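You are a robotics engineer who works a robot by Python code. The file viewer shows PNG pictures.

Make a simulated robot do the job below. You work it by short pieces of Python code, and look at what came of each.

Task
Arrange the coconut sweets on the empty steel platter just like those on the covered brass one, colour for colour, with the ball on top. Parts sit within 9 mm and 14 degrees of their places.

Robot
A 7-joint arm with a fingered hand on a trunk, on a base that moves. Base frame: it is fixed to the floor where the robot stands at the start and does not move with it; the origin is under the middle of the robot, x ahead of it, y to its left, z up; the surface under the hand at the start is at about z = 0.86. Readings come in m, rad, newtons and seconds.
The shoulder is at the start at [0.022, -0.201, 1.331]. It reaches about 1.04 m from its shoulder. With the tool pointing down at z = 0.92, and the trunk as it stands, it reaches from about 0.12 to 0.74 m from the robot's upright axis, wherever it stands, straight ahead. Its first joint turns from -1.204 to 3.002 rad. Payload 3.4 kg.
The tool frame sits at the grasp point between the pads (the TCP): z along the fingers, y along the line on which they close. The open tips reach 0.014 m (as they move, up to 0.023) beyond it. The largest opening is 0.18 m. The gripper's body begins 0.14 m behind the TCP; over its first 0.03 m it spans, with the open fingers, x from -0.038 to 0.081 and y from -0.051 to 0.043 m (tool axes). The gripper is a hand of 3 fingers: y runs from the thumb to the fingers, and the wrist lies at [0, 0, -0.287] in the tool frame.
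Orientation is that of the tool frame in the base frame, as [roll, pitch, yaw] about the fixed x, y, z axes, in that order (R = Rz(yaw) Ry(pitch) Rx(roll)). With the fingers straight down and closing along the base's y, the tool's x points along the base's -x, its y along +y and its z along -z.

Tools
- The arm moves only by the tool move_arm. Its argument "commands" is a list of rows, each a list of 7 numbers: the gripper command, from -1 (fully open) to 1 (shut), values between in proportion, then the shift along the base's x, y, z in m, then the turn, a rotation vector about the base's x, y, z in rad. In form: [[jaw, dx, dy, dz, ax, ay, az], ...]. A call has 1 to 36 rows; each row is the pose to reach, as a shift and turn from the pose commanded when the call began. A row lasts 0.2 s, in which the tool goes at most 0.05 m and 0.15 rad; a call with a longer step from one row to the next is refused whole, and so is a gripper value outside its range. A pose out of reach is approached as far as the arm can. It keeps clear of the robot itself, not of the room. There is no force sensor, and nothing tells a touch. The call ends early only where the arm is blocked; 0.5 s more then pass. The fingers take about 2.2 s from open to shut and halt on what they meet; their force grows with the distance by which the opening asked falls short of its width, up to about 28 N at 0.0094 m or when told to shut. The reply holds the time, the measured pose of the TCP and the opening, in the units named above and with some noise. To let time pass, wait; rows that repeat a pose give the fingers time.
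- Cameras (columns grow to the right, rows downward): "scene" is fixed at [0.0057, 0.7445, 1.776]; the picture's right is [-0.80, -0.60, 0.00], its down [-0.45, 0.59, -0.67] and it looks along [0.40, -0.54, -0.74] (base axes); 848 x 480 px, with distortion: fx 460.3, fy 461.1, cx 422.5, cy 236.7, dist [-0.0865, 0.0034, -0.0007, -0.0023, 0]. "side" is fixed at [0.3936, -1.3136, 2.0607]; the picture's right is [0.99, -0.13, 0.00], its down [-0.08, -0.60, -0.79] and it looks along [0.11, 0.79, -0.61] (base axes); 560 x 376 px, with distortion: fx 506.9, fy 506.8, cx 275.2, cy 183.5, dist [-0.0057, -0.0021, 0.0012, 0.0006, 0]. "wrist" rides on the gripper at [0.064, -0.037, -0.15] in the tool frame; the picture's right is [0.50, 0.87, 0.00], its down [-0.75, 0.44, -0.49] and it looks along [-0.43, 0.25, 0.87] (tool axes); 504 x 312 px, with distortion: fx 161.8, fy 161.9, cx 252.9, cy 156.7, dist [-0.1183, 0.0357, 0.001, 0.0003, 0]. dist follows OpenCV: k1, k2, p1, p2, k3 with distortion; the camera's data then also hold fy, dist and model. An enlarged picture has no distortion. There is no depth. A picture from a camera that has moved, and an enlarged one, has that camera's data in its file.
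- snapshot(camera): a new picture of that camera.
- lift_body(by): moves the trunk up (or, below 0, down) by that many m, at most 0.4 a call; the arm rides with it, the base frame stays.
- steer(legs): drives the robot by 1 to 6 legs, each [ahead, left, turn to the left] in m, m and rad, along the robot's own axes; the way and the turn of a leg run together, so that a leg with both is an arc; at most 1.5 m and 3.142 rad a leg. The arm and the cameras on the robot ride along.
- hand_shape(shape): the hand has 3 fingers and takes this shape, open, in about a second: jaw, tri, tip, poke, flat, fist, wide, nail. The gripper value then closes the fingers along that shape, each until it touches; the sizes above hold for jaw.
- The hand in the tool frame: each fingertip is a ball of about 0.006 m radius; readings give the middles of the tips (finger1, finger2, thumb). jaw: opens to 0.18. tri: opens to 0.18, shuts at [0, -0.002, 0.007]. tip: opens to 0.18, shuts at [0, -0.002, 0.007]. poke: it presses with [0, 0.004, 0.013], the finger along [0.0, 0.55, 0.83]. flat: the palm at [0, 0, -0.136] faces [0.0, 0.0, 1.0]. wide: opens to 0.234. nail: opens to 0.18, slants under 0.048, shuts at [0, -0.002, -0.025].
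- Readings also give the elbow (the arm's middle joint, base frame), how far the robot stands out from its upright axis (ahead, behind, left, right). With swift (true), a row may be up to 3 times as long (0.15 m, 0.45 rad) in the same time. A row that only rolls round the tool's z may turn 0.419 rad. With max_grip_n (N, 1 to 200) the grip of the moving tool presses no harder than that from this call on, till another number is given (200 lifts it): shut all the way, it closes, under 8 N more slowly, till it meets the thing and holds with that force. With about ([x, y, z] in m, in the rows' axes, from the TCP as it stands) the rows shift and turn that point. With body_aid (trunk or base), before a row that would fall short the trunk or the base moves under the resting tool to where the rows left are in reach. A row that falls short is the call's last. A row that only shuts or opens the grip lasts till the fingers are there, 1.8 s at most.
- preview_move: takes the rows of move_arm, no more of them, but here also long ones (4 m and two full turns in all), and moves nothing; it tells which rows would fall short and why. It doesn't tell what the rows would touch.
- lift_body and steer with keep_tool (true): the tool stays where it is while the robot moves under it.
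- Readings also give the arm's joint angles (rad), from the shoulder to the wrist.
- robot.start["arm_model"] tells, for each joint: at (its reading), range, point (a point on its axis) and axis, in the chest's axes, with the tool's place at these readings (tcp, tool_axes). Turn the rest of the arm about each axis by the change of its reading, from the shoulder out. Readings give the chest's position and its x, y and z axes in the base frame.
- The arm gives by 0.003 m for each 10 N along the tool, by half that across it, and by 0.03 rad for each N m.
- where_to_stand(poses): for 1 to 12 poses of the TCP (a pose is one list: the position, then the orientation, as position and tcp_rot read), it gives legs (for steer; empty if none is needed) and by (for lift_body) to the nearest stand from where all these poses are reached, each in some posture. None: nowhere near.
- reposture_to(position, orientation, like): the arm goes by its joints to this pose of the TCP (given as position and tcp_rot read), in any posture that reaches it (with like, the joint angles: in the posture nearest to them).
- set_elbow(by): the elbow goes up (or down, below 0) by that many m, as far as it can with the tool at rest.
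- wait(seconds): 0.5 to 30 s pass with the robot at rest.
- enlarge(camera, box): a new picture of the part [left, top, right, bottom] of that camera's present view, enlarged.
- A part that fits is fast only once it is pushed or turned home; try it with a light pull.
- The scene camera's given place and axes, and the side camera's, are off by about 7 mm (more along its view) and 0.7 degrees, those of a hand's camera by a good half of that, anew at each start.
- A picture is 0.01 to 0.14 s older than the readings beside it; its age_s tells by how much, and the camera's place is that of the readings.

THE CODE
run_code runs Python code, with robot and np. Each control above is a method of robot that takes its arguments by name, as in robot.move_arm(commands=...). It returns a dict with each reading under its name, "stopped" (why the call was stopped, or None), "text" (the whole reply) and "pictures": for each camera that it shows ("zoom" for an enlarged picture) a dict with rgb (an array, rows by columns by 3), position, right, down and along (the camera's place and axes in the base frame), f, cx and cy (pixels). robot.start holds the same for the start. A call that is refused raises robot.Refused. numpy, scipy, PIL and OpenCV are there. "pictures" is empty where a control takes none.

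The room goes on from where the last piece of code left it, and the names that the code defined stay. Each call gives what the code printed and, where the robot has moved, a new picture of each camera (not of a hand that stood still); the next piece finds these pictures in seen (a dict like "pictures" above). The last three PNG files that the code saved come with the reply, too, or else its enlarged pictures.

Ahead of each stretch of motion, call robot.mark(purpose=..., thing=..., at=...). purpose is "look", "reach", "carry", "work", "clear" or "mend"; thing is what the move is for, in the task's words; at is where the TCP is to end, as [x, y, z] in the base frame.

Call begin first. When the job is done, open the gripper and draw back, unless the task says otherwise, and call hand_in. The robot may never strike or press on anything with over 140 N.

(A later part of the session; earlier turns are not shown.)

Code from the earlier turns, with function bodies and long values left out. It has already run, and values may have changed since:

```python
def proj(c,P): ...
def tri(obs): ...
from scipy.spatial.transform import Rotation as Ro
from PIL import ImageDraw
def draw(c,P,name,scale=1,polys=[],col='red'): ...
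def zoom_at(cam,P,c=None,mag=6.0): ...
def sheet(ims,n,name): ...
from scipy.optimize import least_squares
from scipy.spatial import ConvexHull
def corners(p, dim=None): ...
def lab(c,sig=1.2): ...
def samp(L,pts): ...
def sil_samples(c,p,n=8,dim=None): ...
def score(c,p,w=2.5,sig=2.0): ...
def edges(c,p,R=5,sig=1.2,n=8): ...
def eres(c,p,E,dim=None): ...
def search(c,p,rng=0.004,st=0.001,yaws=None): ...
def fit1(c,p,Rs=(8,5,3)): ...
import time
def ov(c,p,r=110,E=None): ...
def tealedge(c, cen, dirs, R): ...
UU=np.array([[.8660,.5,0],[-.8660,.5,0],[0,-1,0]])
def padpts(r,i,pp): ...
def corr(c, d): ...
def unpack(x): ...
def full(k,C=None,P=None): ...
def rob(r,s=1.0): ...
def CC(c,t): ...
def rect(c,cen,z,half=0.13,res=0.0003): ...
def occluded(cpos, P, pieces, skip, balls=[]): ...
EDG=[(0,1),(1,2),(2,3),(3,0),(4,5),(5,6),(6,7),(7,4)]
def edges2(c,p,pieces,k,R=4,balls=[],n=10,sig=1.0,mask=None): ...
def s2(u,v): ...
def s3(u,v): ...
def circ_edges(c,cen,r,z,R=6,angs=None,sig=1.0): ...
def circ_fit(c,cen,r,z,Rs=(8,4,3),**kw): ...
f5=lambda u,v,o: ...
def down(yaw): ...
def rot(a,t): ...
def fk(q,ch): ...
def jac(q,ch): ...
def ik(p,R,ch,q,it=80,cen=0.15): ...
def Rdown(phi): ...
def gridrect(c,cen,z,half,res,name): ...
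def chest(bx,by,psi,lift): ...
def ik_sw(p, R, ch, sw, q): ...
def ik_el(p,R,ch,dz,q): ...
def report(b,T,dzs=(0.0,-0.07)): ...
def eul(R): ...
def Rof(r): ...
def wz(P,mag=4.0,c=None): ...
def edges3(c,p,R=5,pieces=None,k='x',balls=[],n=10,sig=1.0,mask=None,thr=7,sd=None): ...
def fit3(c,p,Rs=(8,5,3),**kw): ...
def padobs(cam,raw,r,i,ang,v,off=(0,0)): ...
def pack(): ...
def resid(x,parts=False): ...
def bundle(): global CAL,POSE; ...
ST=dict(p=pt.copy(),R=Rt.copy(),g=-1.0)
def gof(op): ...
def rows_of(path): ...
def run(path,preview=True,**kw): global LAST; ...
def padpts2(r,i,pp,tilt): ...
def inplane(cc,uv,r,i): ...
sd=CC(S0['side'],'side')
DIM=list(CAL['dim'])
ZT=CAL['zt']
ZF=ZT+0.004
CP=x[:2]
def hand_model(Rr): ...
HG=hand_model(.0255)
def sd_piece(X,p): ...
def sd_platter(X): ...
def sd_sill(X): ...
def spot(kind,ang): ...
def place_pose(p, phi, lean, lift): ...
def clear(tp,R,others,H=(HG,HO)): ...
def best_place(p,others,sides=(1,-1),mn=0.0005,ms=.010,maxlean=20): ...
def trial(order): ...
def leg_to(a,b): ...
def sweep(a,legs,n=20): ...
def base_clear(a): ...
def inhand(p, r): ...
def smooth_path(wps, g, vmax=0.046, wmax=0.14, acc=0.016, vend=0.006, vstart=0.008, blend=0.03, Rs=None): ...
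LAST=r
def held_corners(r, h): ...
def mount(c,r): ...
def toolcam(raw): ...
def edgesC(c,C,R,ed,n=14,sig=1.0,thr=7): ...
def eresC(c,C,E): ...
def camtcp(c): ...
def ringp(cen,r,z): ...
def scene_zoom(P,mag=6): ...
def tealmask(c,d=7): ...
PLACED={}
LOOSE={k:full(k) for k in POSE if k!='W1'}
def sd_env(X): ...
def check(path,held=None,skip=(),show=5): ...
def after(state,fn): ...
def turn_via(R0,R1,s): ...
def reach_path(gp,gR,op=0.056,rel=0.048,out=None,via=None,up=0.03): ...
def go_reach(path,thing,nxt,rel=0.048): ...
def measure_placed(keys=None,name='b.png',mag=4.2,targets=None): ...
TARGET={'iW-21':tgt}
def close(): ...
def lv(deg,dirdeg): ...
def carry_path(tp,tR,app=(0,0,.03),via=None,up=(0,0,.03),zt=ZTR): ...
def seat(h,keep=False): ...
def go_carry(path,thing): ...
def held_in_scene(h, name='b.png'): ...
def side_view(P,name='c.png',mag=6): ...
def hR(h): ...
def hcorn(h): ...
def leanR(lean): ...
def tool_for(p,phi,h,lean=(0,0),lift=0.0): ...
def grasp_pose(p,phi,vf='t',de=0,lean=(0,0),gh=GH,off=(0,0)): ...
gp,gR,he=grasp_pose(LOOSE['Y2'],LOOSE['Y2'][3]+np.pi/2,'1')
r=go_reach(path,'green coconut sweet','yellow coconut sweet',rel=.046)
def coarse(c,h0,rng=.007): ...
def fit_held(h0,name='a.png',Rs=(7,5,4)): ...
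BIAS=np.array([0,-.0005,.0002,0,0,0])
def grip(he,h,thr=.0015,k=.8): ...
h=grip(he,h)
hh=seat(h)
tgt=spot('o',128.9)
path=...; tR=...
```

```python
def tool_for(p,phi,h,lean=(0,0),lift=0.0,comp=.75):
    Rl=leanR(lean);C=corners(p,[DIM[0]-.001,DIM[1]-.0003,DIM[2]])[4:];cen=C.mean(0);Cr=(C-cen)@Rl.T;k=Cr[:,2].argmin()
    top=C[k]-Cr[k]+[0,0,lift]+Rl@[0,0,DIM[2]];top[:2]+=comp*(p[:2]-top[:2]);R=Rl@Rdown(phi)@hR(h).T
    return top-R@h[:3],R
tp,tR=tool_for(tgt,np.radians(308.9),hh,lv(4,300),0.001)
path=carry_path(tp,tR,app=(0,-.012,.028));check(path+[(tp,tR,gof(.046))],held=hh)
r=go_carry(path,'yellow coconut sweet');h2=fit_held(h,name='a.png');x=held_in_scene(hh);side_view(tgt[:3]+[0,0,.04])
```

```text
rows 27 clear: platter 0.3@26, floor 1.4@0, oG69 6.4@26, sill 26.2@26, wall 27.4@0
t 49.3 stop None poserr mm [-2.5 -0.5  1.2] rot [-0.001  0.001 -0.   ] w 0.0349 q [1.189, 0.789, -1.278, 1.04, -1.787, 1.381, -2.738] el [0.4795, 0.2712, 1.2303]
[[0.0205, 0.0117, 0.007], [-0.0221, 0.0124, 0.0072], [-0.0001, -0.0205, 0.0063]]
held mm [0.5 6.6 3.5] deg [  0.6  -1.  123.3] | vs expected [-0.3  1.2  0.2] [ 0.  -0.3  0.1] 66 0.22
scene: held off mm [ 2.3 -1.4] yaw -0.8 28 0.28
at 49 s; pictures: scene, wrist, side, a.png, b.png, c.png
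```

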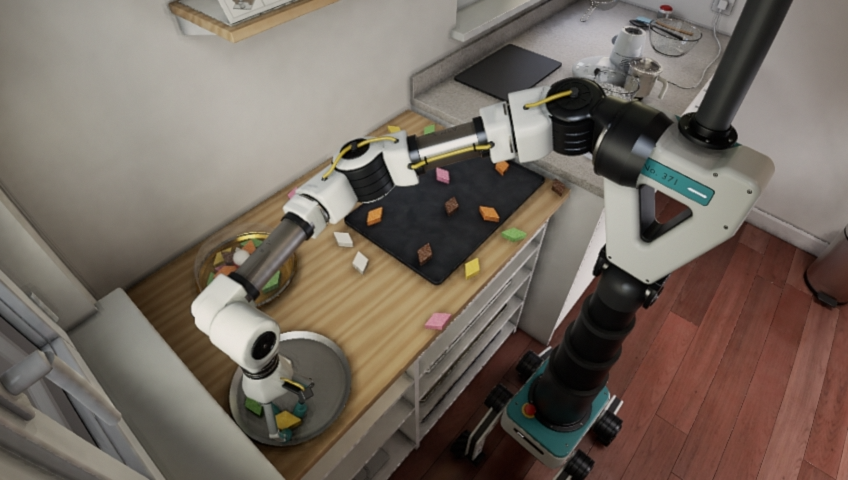

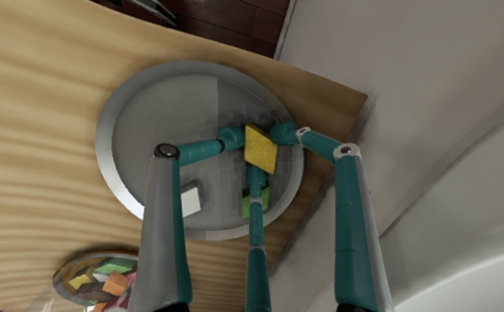

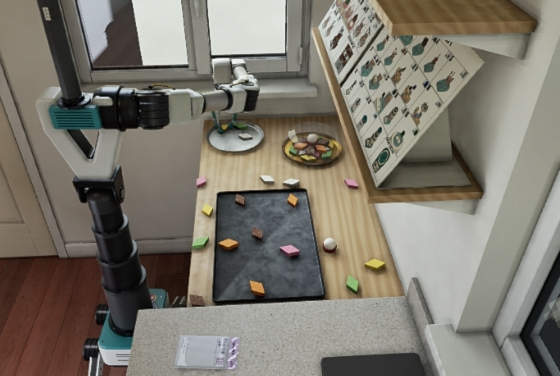

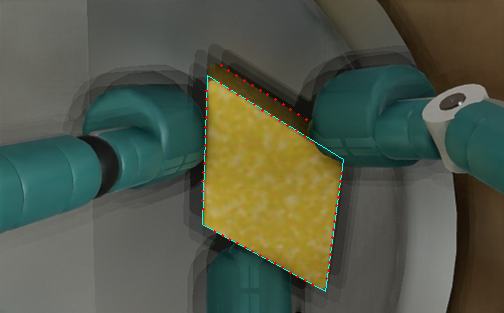

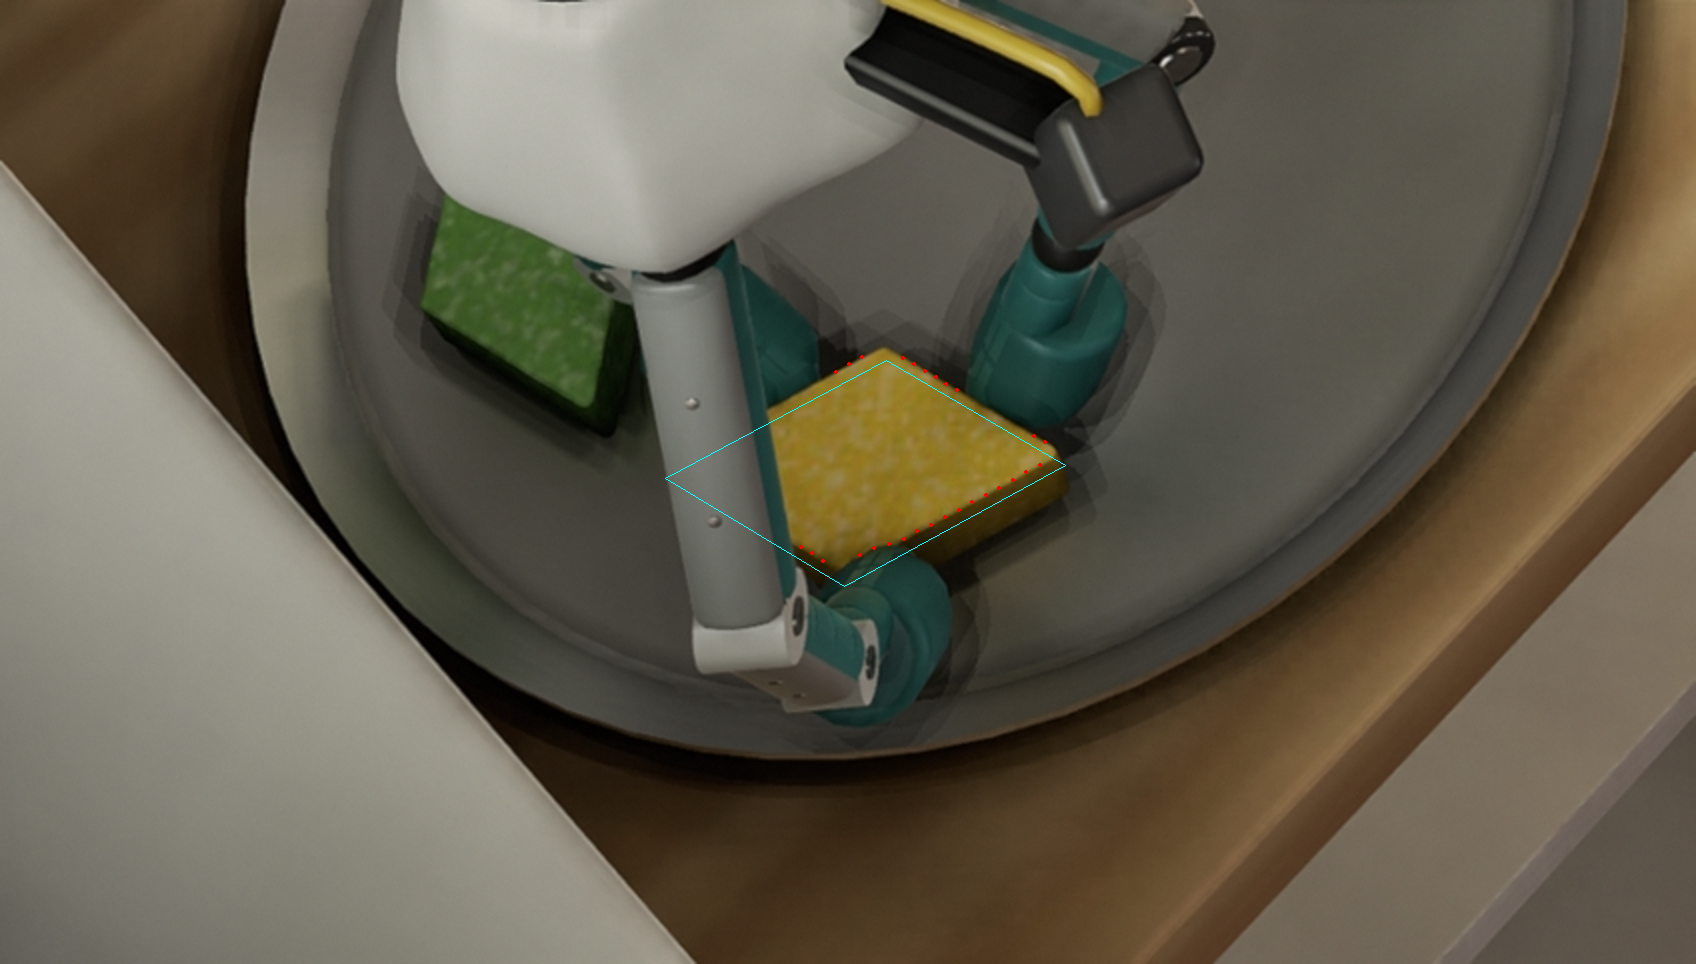

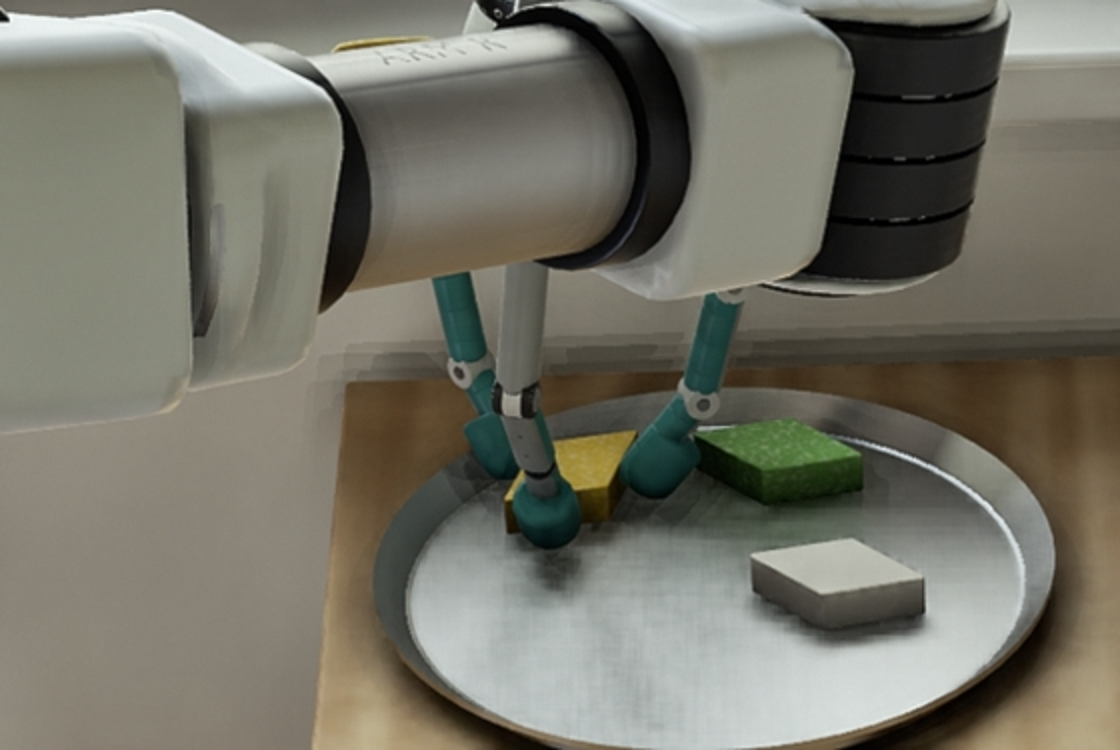

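```python
def held_3d(h,name='b.png'):
    C0=hcorn(h)@ST['R'].T+ST['p'];cen=C0[:4].mean(0);cs=[scene_zoom(cen),CC(zoom_at('side',cen,sd,7),'side')];ms=[tealmask(c,9) for c in cs];x=np.zeros(4)
    mv=lambda x:(C0-cen)@rot([0,0,1],x[3]).T+cen+x[:3]
    for R in(9,5,3):
        Es=[]
        for c,m,s in zip(cs,ms,(1,.6)):
            E=edgesC(c,mv(x),max(3,R*s),EDG[:4]);Es.append(E[~m[E[:,3].astype(int),E[:,2].astype(int)].astype(bool)])
        rr=least_squares(lambda x:np.r_[np.concatenate([rob(eresC(c,mv(x),E),.7) for c,E in zip(cs,Es)]),x/[.01,.01,.002,.2]],x,x_scale=[.001,.001,.001,.03]);x=rr.x
    ims=[]
    for c,E,s in zip(cs,Es,(2,4)):
        im=draw(c,None,None,s,polys=[mv(x)[:4]]);d=ImageDraw.Draw(im)
        for e in E: u,v=(e[2:]+.5)*s-.5;d.ellipse([u-1.5,v-1.5,u+1.5,v+1.5],fill='red')
        u,v=proj(c,cen)[0]*s;ims.append(im.crop((int(u)-330,int(v)-330,int(u)+330,int(v)+330)))
    sheet(ims,2,name);print('fixed cams: held off mm',(x[:3]*1e3).round(1),'yaw %.1f'%np.degrees(x[3]),[len(E) for E in Es],np.median(abs(rr.fun[:-4])).round(2));return x
x=held_3d(hh);x=held_in_scene(hh,'c.png');print('camtcp',(camtcp(seen['wrist'])[0]-ST['p'])*1e3)
cw=CC(robot.enlarge(camera='wrist',box=[85,50,315,250])['pictures']['zoom'],'wrist');print(circ_fit(cw,CP,.1253,ZF+.0103,Rs=(5,3,2)),CP)
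```

```text
fixed cams: held off mm [ 1.7 -1.3  1.1] yaw -0.6 [26, 22] 0.2
scene: held off mm [ 2.3 -1.4] yaw -0.8 28 0.27
camtcp [-0.7007 -1.8068  0.462 ]
(array([0.4596, 0.5805, 0.1241]), np.float64(3.3860330703253116e-05), 78) [0.4621 0.5803]
at 49 s; pictures: b.png, c.png
```

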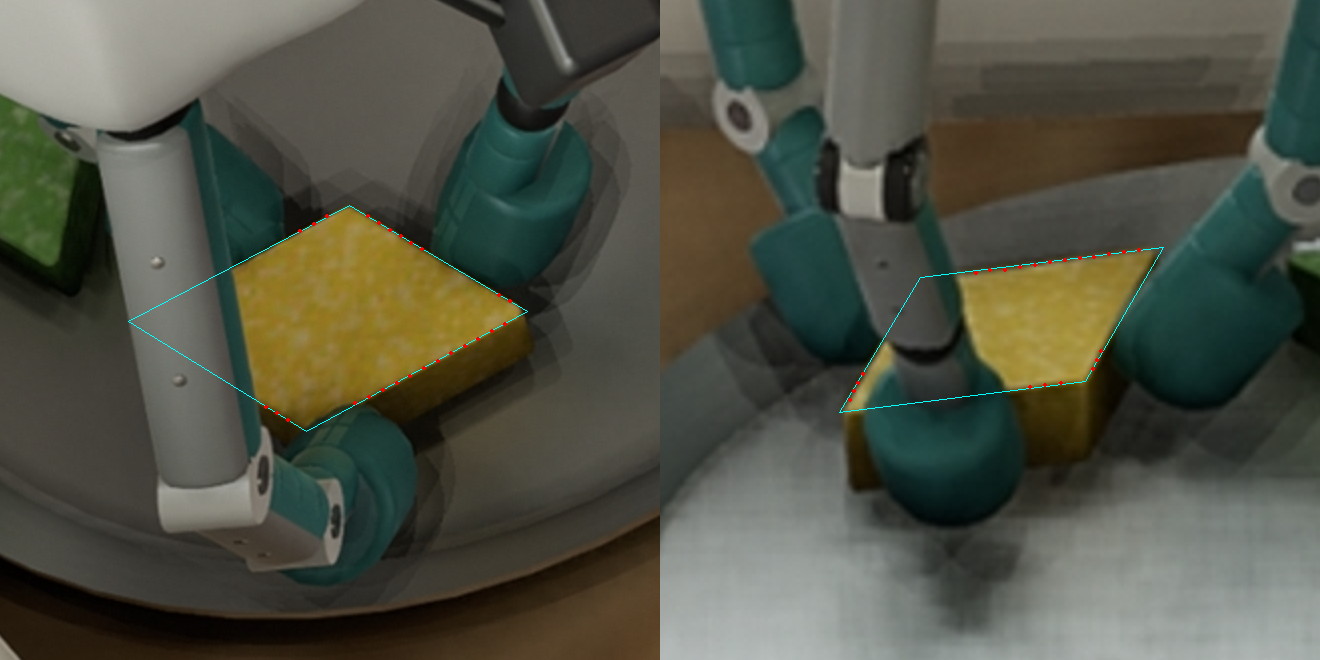

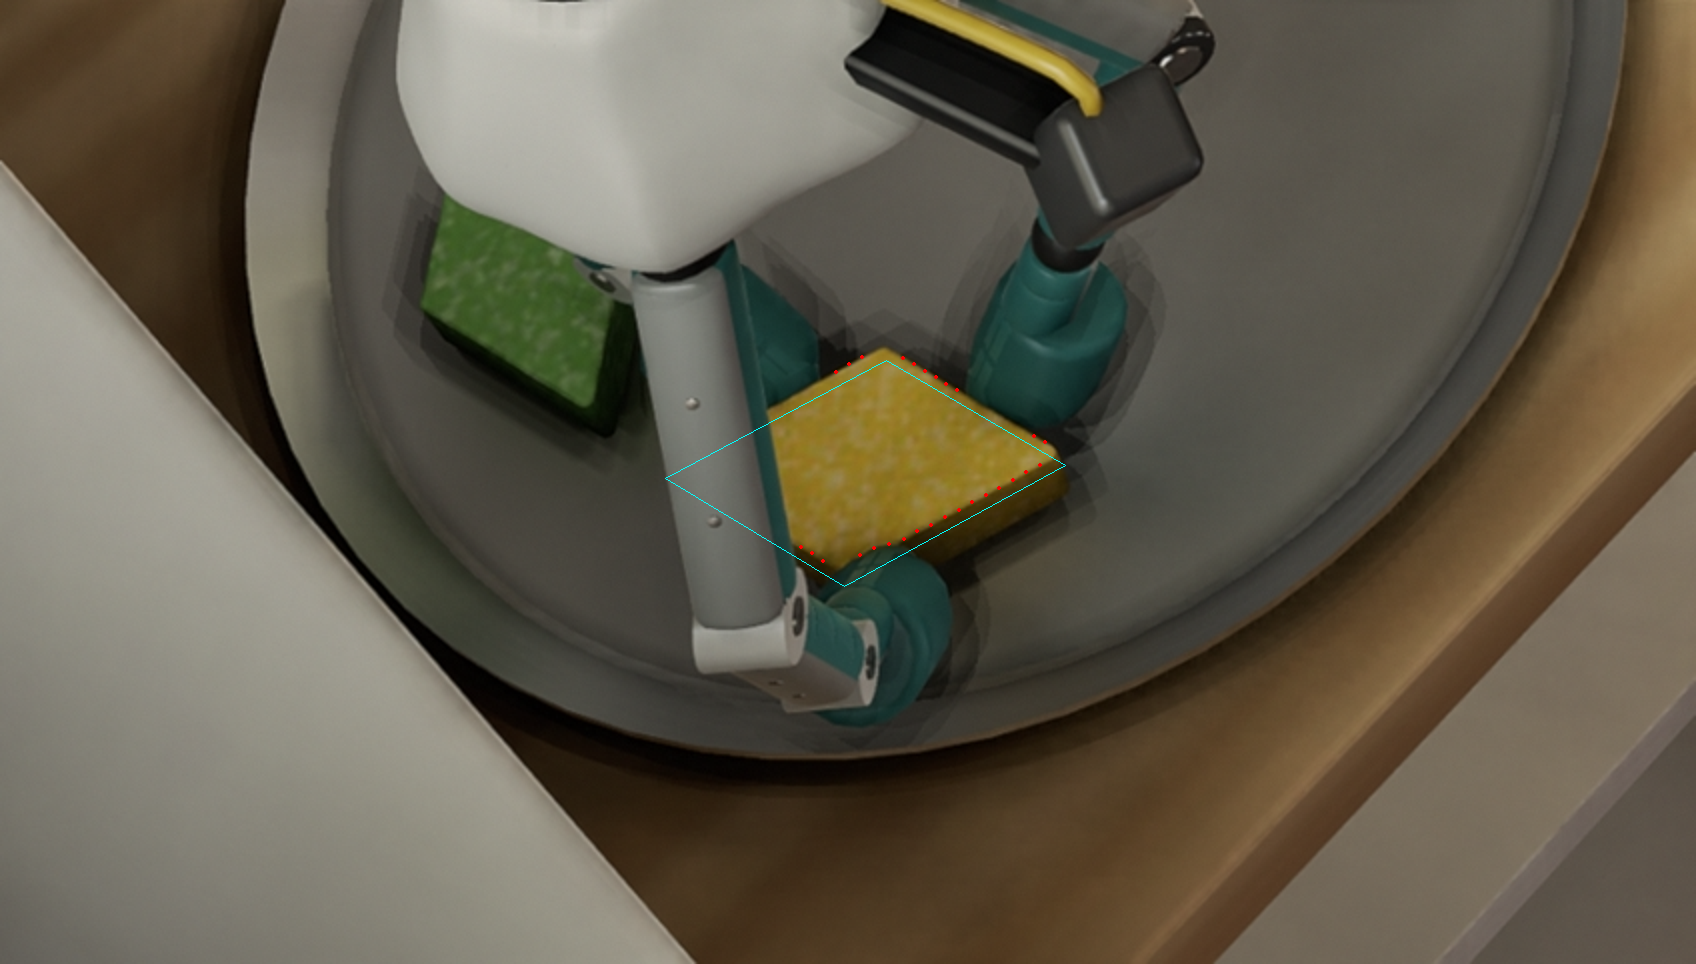

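```python
def release_and_go(fix,mkpath,thing,nxt,rel=0.047,key=None,tgt=None):
    # settle by -fix, open a little, then leave along mkpath()
    p=ST['p']-np.array(fix)[:3];R=ST['R']
    if key: PLACED[key]=tgt.copy();TARGET[key]=tgt.copy()
    path=after((p,R,gof(rel)),mkpath);after((p,R,gof(rel)),lambda:check(path,show=6))
    pre=([(p,R,1.0)] if np.linalg.norm(fix[:3])>1e-6 else [])+[(p,R,gof(rel))]
    pv=robot.preview_move(commands=rows_of((pre+path)[-36:]))['text']
    if not pv.startswith('every row'): raise RuntimeError(pv)
    robot.mark(purpose='clear',thing=thing,at=[float(v) for v in p]);run(pre,preview=False)
    robot.mark(purpose='reach',thing=nxt,at=[float(v) for v in path[-1][0]]);return run(path,preview=False)
gp,gR,he=grasp_pose(LOOSE['W3'],LOOSE['W3'][3]-np.pi/2,'t')
r=release_and_go([.0016,-.0012,.001],lambda:reach_path(gp,gR,out=(0,-.005,.03),rel=.046),'yellow coconut sweet','white coconut sweet',rel=.046,key='oY129',tgt=tgt)
h=fit_held(he+BIAS);measure_placed();
```

```text
rows 16 clear: platter -0.3@0, floor 0.3@15, oY129 0.6@0, W3 6.3@15, oG69 7.3@0, W2 15.5@15
t 50.8 stop None poserr mm [-0.4 -0.6  0.3] rot [-0.002 -0.001 -0.003] w 0.0454 q [1.189, 0.784, -1.279, 1.037, -1.787, 1.379, -2.738] el [0.4782, 0.273, 1.2289]
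t 54.9 stop None poserr mm [-0.1  0.5 -0.5] rot [-0.002  0.002 -0.005] w 0.0558 q [0.942, 1.763, -1.491, 1.824, -1.6, 1.018, -2.525] el [0.5714, -0.0543, 1.3583]
held mm [0.2 1.1 3.1] deg [ 0.1 -0.1  0.4] | vs expected [ 0.2  1.6 -0.4] [ 0.1 -0.1  0.4] 70 0.13
iW-21 off mm [ 0.1 -0. ] yaw -0.2 58 0.25
oG69 off mm [-0.4 -3.7] yaw -0.4 50 0.18
oY129 off mm [0.9 0.1] yaw -0.8 41 0.05
at 55 s; pictures: scene, wrist, side, a.png, b.png
```

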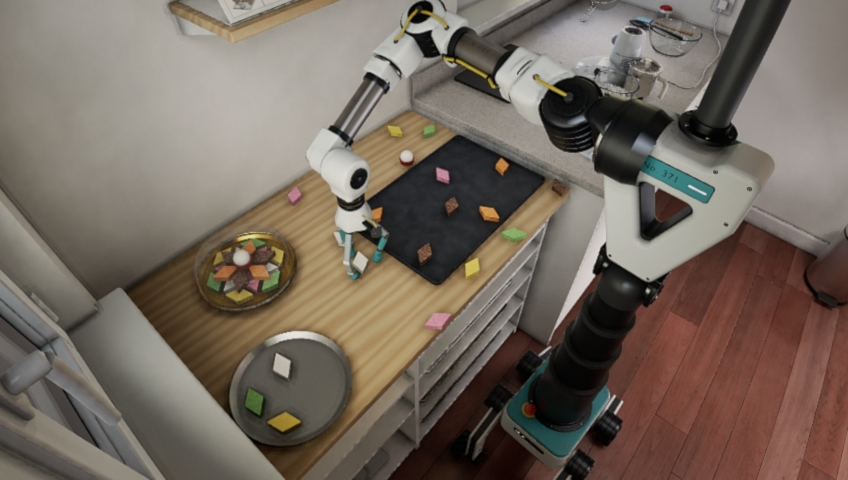

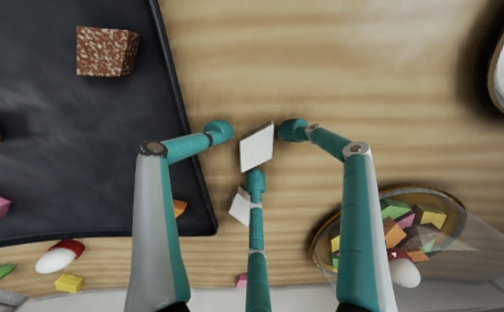

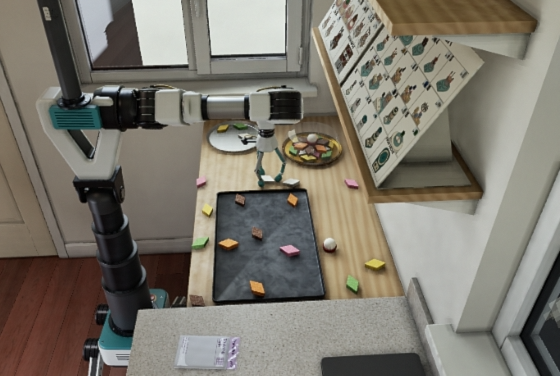

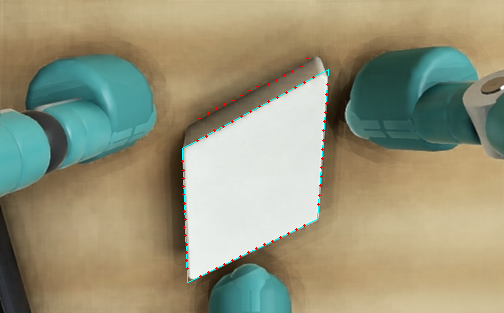

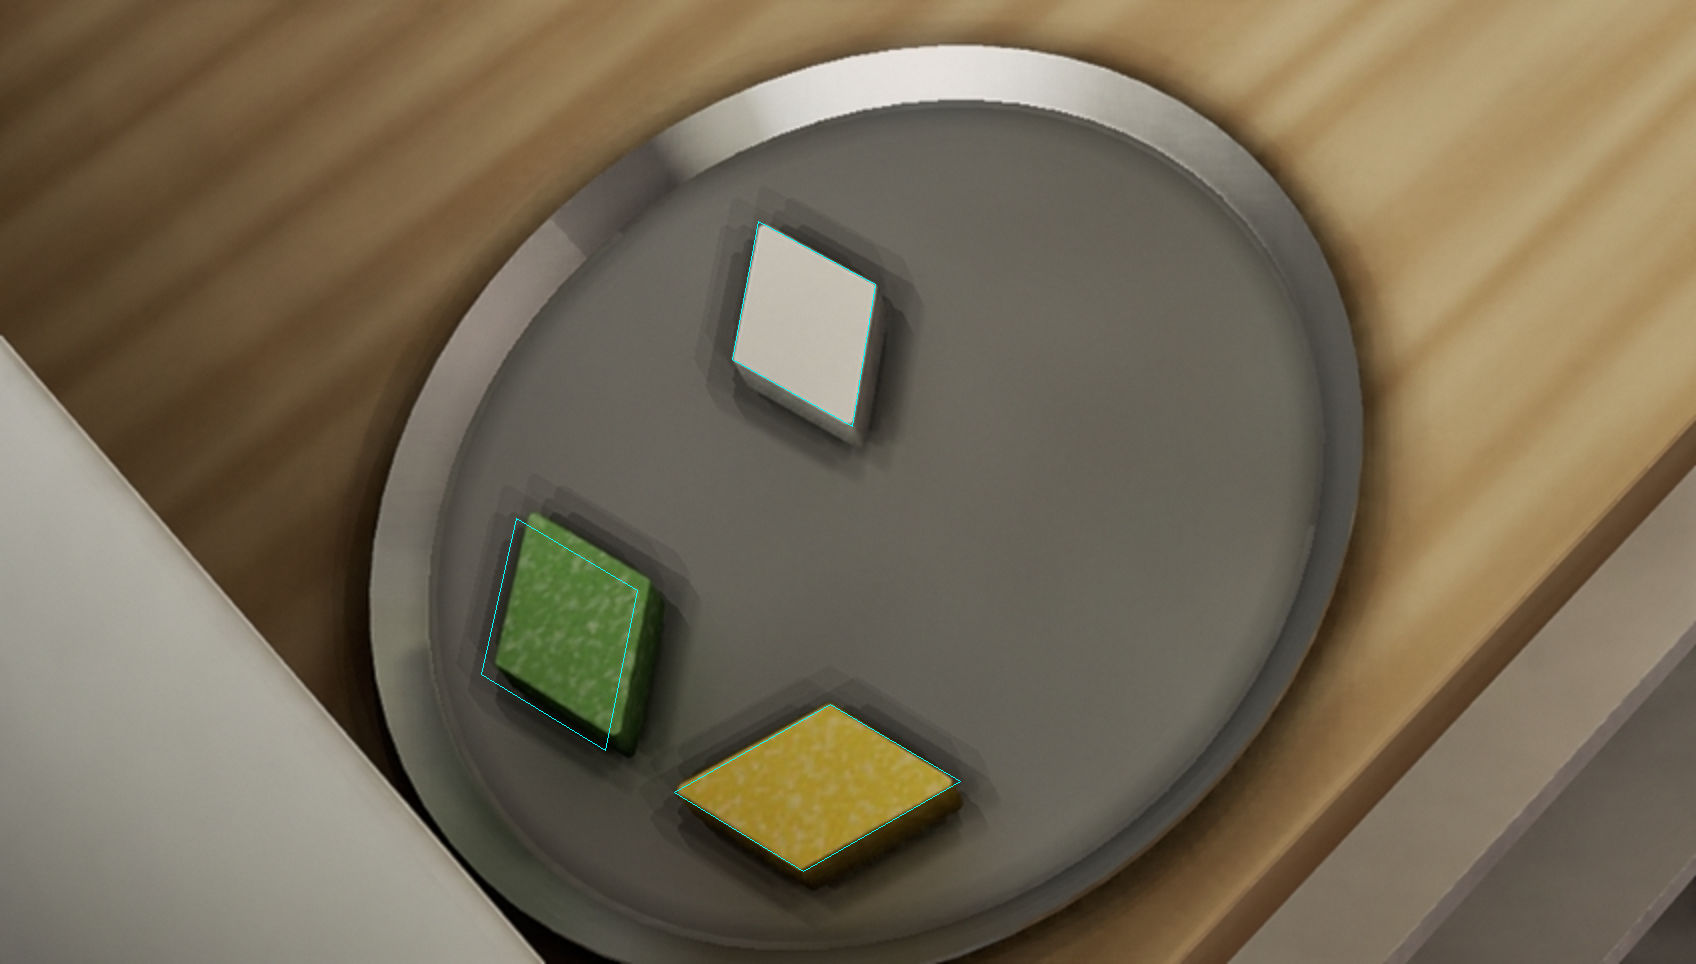

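```python
h=grip(he,h,thr=.0025);LOOSE.pop('W3');hh=seat(h)
HO=hand_model(.029)
def plan_place(p,phi,h,mn=.0008,ms=.010,maxlean=20,comp=.75,top=3,dirs=range(0,360,15)):
    others=list(PLACED.values());res=[]
    for la in range(0,maxlean+1,1):
        for da in(dirs if la else[0]):
            lean=lv(la,np.degrees(phi)+da);tp,R=tool_for(p,phi,h,lean,0,comp);dr=(tp+R@(h[:3]+hR(h)@[0,0,DIM[2]/2]))[2]-(p[2]-DIM[2]/2)
            if res and dr>min(res)[0]+.001: continue
            for lift in np.arange(.0005,.016,.0005):
                if res and dr+lift*1.5>min(res)[0]+.001: break
                c=clear(tp+[0,0,lift],R,others,(HG,HO))
                if c[2]<ms-.004: break
                if c[0]>=mn and c[1]>=0 and c[2]>=ms: res.append((dr+lift*1.5+la*2e-5,la,da,lift,dr+lift,c));break
    res.sort()
    for b in res[:top]: print('lean %d dir %d lift %.1f fall %.1f clr %s'%(b[1],b[2],b[3]*1e3,b[4]*1e3,(np.array(b[5])*1e3).round(1)))
    b=res[0];return tool_for(p,phi,h,lv(b[1],np.degrees(phi)+b[2]),b[3],comp)
tgt=spot('i',98.9);t=time.time();tp,tR=plan_place(tgt,np.radians(8.9),hh);print(time.time()-t)
path=carry_path(tp,tR,app=(0,-.006,.028));check(path+[(tp,tR,gof(.046))],held=hh);print(robot.preview_move(commands=rows_of(path))['text'])
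```

```text
t 56.3 stop None poserr mm [-0.6  1.5 -0.9] rot [-0.002  0.002 -0.005] w 0.0375 q [0.942, 1.761, -1.491, 1.822, -1.6, 1.018, -2.525] el [0.5709, -0.0524, 1.355]
[[0.0193, 0.0136, 0.0063], [-0.0209, 0.0126, 0.0072], [0.0002, -0.0238, 0.0061]]
held mm [0.2 0.3 2.8] deg [-0.2 -0.2 -1.3] | vs expected [ 0.2  0.8 -0.8] [-0.2 -0.2 -1.3] 69 0.24
lean 15 dir 285 lift 3.0 fall 11.1 clr [ 1.2  0.3 28.4]
lean 16 dir 285 lift 3.0 fall 11.6 clr [ 2.   0.2 29.7]
lean 14 dir 285 lift 4.0 fall 11.6 clr [ 1.3  1.4 27. ]
21.260075330734253
rows 16 clear: platter 0.3@15, oG69 1.2@14, oY129 1.3@14, floor 1.4@0, iW-21 4.3@15
every row is in reach
fingertips at the last pose, as now bent (base frame): [[0.464, 0.647, 0.89], [0.469, 0.607, 0.88], [0.43, 0.622, 0.888]]
at 56 s; pictures: scene, wrist, side, a.png
```

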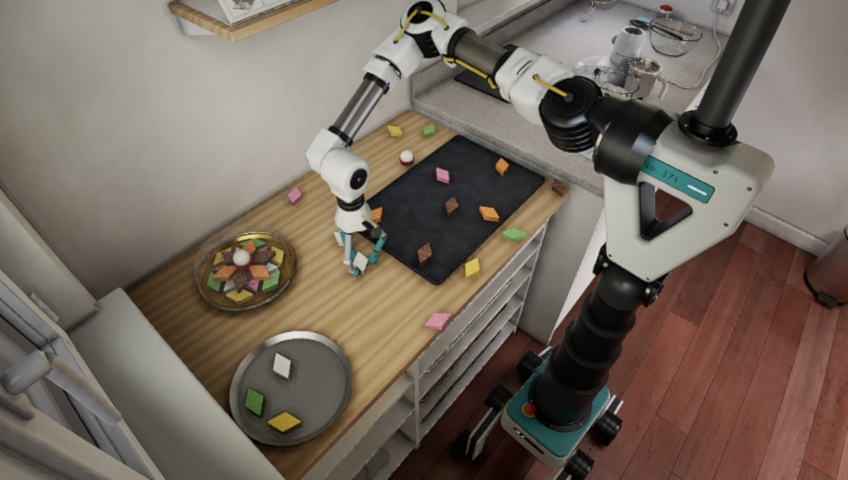

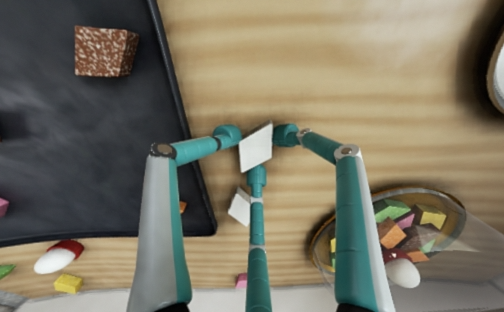

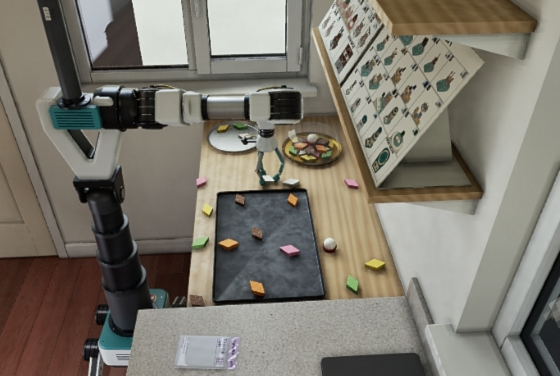

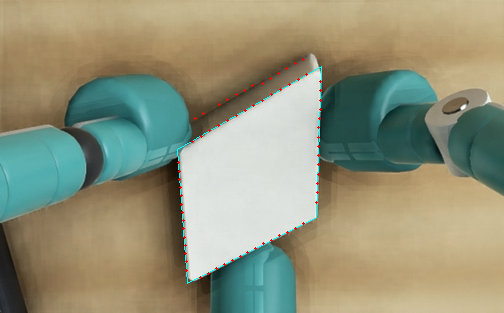

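```python
tp,tR=tool_for(tgt,np.radians(8.9),hh,lv(15,8.9+285),0.002)
path=carry_path(tp,tR,app=(0,-.006,.028))
r=go_carry(path,'white coconut sweet');h2=fit_held(h,name='a.png');x=held_3d(hh);side_view(tgt[:3]+[0,0,.02],mag=8)
```

```text
t 60.2 stop None poserr mm [-0.3  1.7 -1. ] rot [-0.001  0.001 -0.001] w 0.037 q [1.134, 0.991, -1.286, 1.183, -1.658, 1.152, -1.695] el [0.5252, 0.2051, 1.2363]
[[0.0214, 0.0115, 0.0064], [-0.0213, 0.0116, 0.0071], [-0.0001, -0.0253, 0.0067]]
held mm [ 0.  -0.4  3.2] deg [-0.4 -0.4 -1.2] | vs expected [-0.1 -0.6  0.4] [-0.2 -0.2  0.1] 70 0.24
fixed cams: held off mm [-1.5 -0.9 -0.4] yaw -0.0 [36, 36] 0.28
at 60 s; pictures: scene, wrist, side, a.png, b.png, c.png
```

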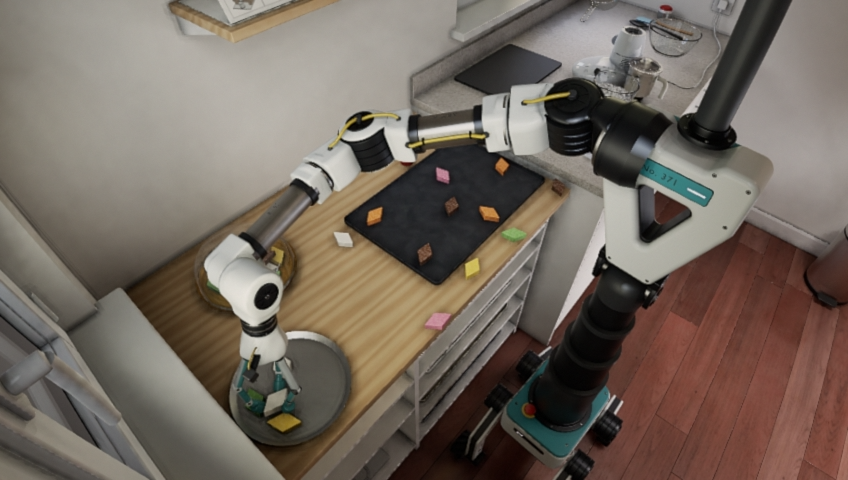

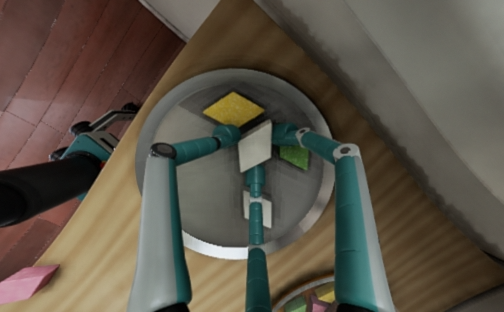

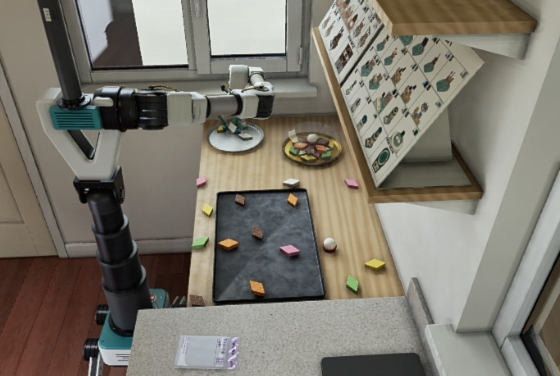

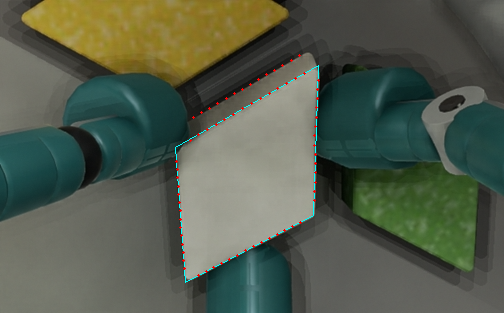

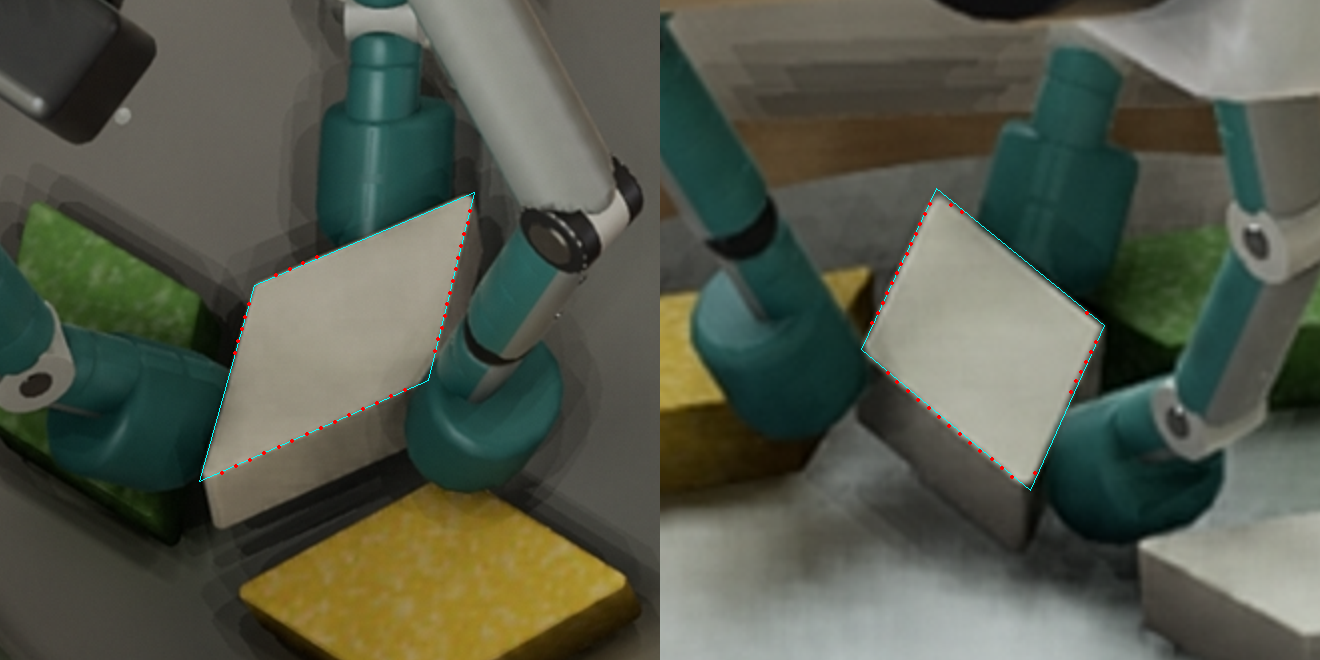

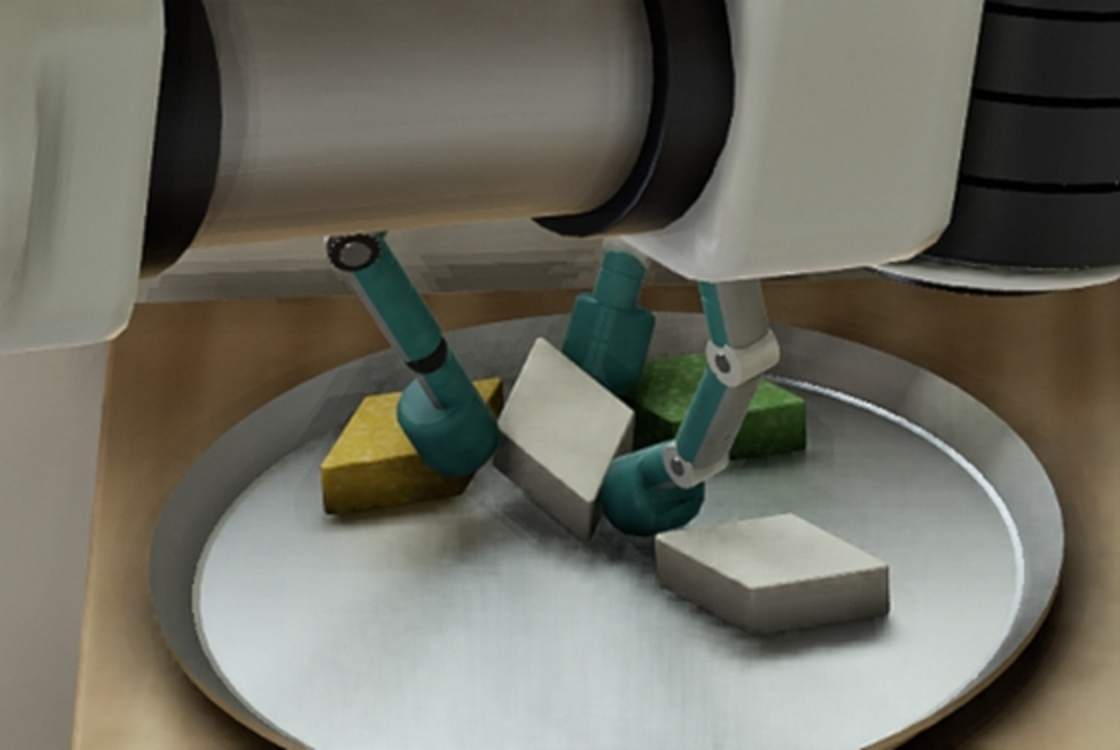

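```python
robot.mark(purpose='clear',thing='white coconut sweet',at=[float(v) for v in ST['p']])
r=run([(ST['p'],ST['R'],gof(.047))],preview=False);print(r['fingertips'])
PLACED['iW99']=tgt.copy();TARGET['iW99']=tgt.copy();measure_placed(mag=6);side_view(tgt[:3]+[0,0,.02],mag=8)
_sd_env=sd_env
def sd_env(X):
    d=_sd_env(X);d['wall']=d['wall']-.003;return d
for de,la,of in((0,0,0),(8,2,0),(8,3,.003),(10,3,.004)):
    gp,gR,he=grasp_pose(LOOSE['P1'],LOOSE['P1'][3]+np.pi/2,'1',de,lv(la,176),off=-of*np.array([np.cos(.75),np.sin(.75)]),gh=.0116)
    path=reach_path(gp,gR,op=.058);check(path[5:]);print((np.array([u*.025+[0,0,.007] for u in UU])@gR.T+gp)[:,2]-ZT)
print(robot.preview_move(commands=rows_of(path))['text'])
```

```text
t 61.4 stop None poserr mm [-0.3  1.6 -0.8] rot [-0.001  0.001 -0.001] w 0.0464 q [1.134, 0.991, -1.286, 1.183, -1.658, 1.152, -1.695] el [0.5252, 0.2051, 1.2363]
[[0.0264, 0.0153, 0.0071], [-0.0268, 0.0155, 0.0076], [-0.0003, -0.03, 0.0068]]
iW-21 off mm [-0.1 -0.1] yaw -1.0 23 0.24
oG69 off mm [-0.6 -3.7] yaw -0.2 27 0.24
oY129 off mm [0.9 0.1] yaw -0.9 20 0.01
iW99 off mm [-0.3  1.6] yaw -5.4 19 0.67
rows 15 clear: dome -26.1@6, wall -0.5@12, floor 0.8@14, iW-21 1.6@0, P1 7.2@14
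[0.0116 0.0116 0.0116]
rows 15 clear: dome -25.4@7, floor 1.3@14, iW-21 1.7@0, P1 5.7@14, wall 6.4@12
[0.0122 0.0119 0.0107]
rows 15 clear: dome -25.1@7, floor 0.8@14, iW-21 1.8@0, P1 5.9@14, wall 10.4@12
[0.0125 0.012  0.0103]
rows 15 clear: dome -25.1@7, floor 0.7@14, iW-21 1.8@0, P1 4.8@14, wall 12.4@12
[0.0124 0.0121 0.0103]
every row is in reach
fingertips at the last pose, as now bent (base frame): [[0.9, 0.196, 0.873], [0.888, 0.145, 0.873], [0.85, 0.18, 0.871]]
at 61 s; pictures: scene, wrist, side, b.png, c.png
```

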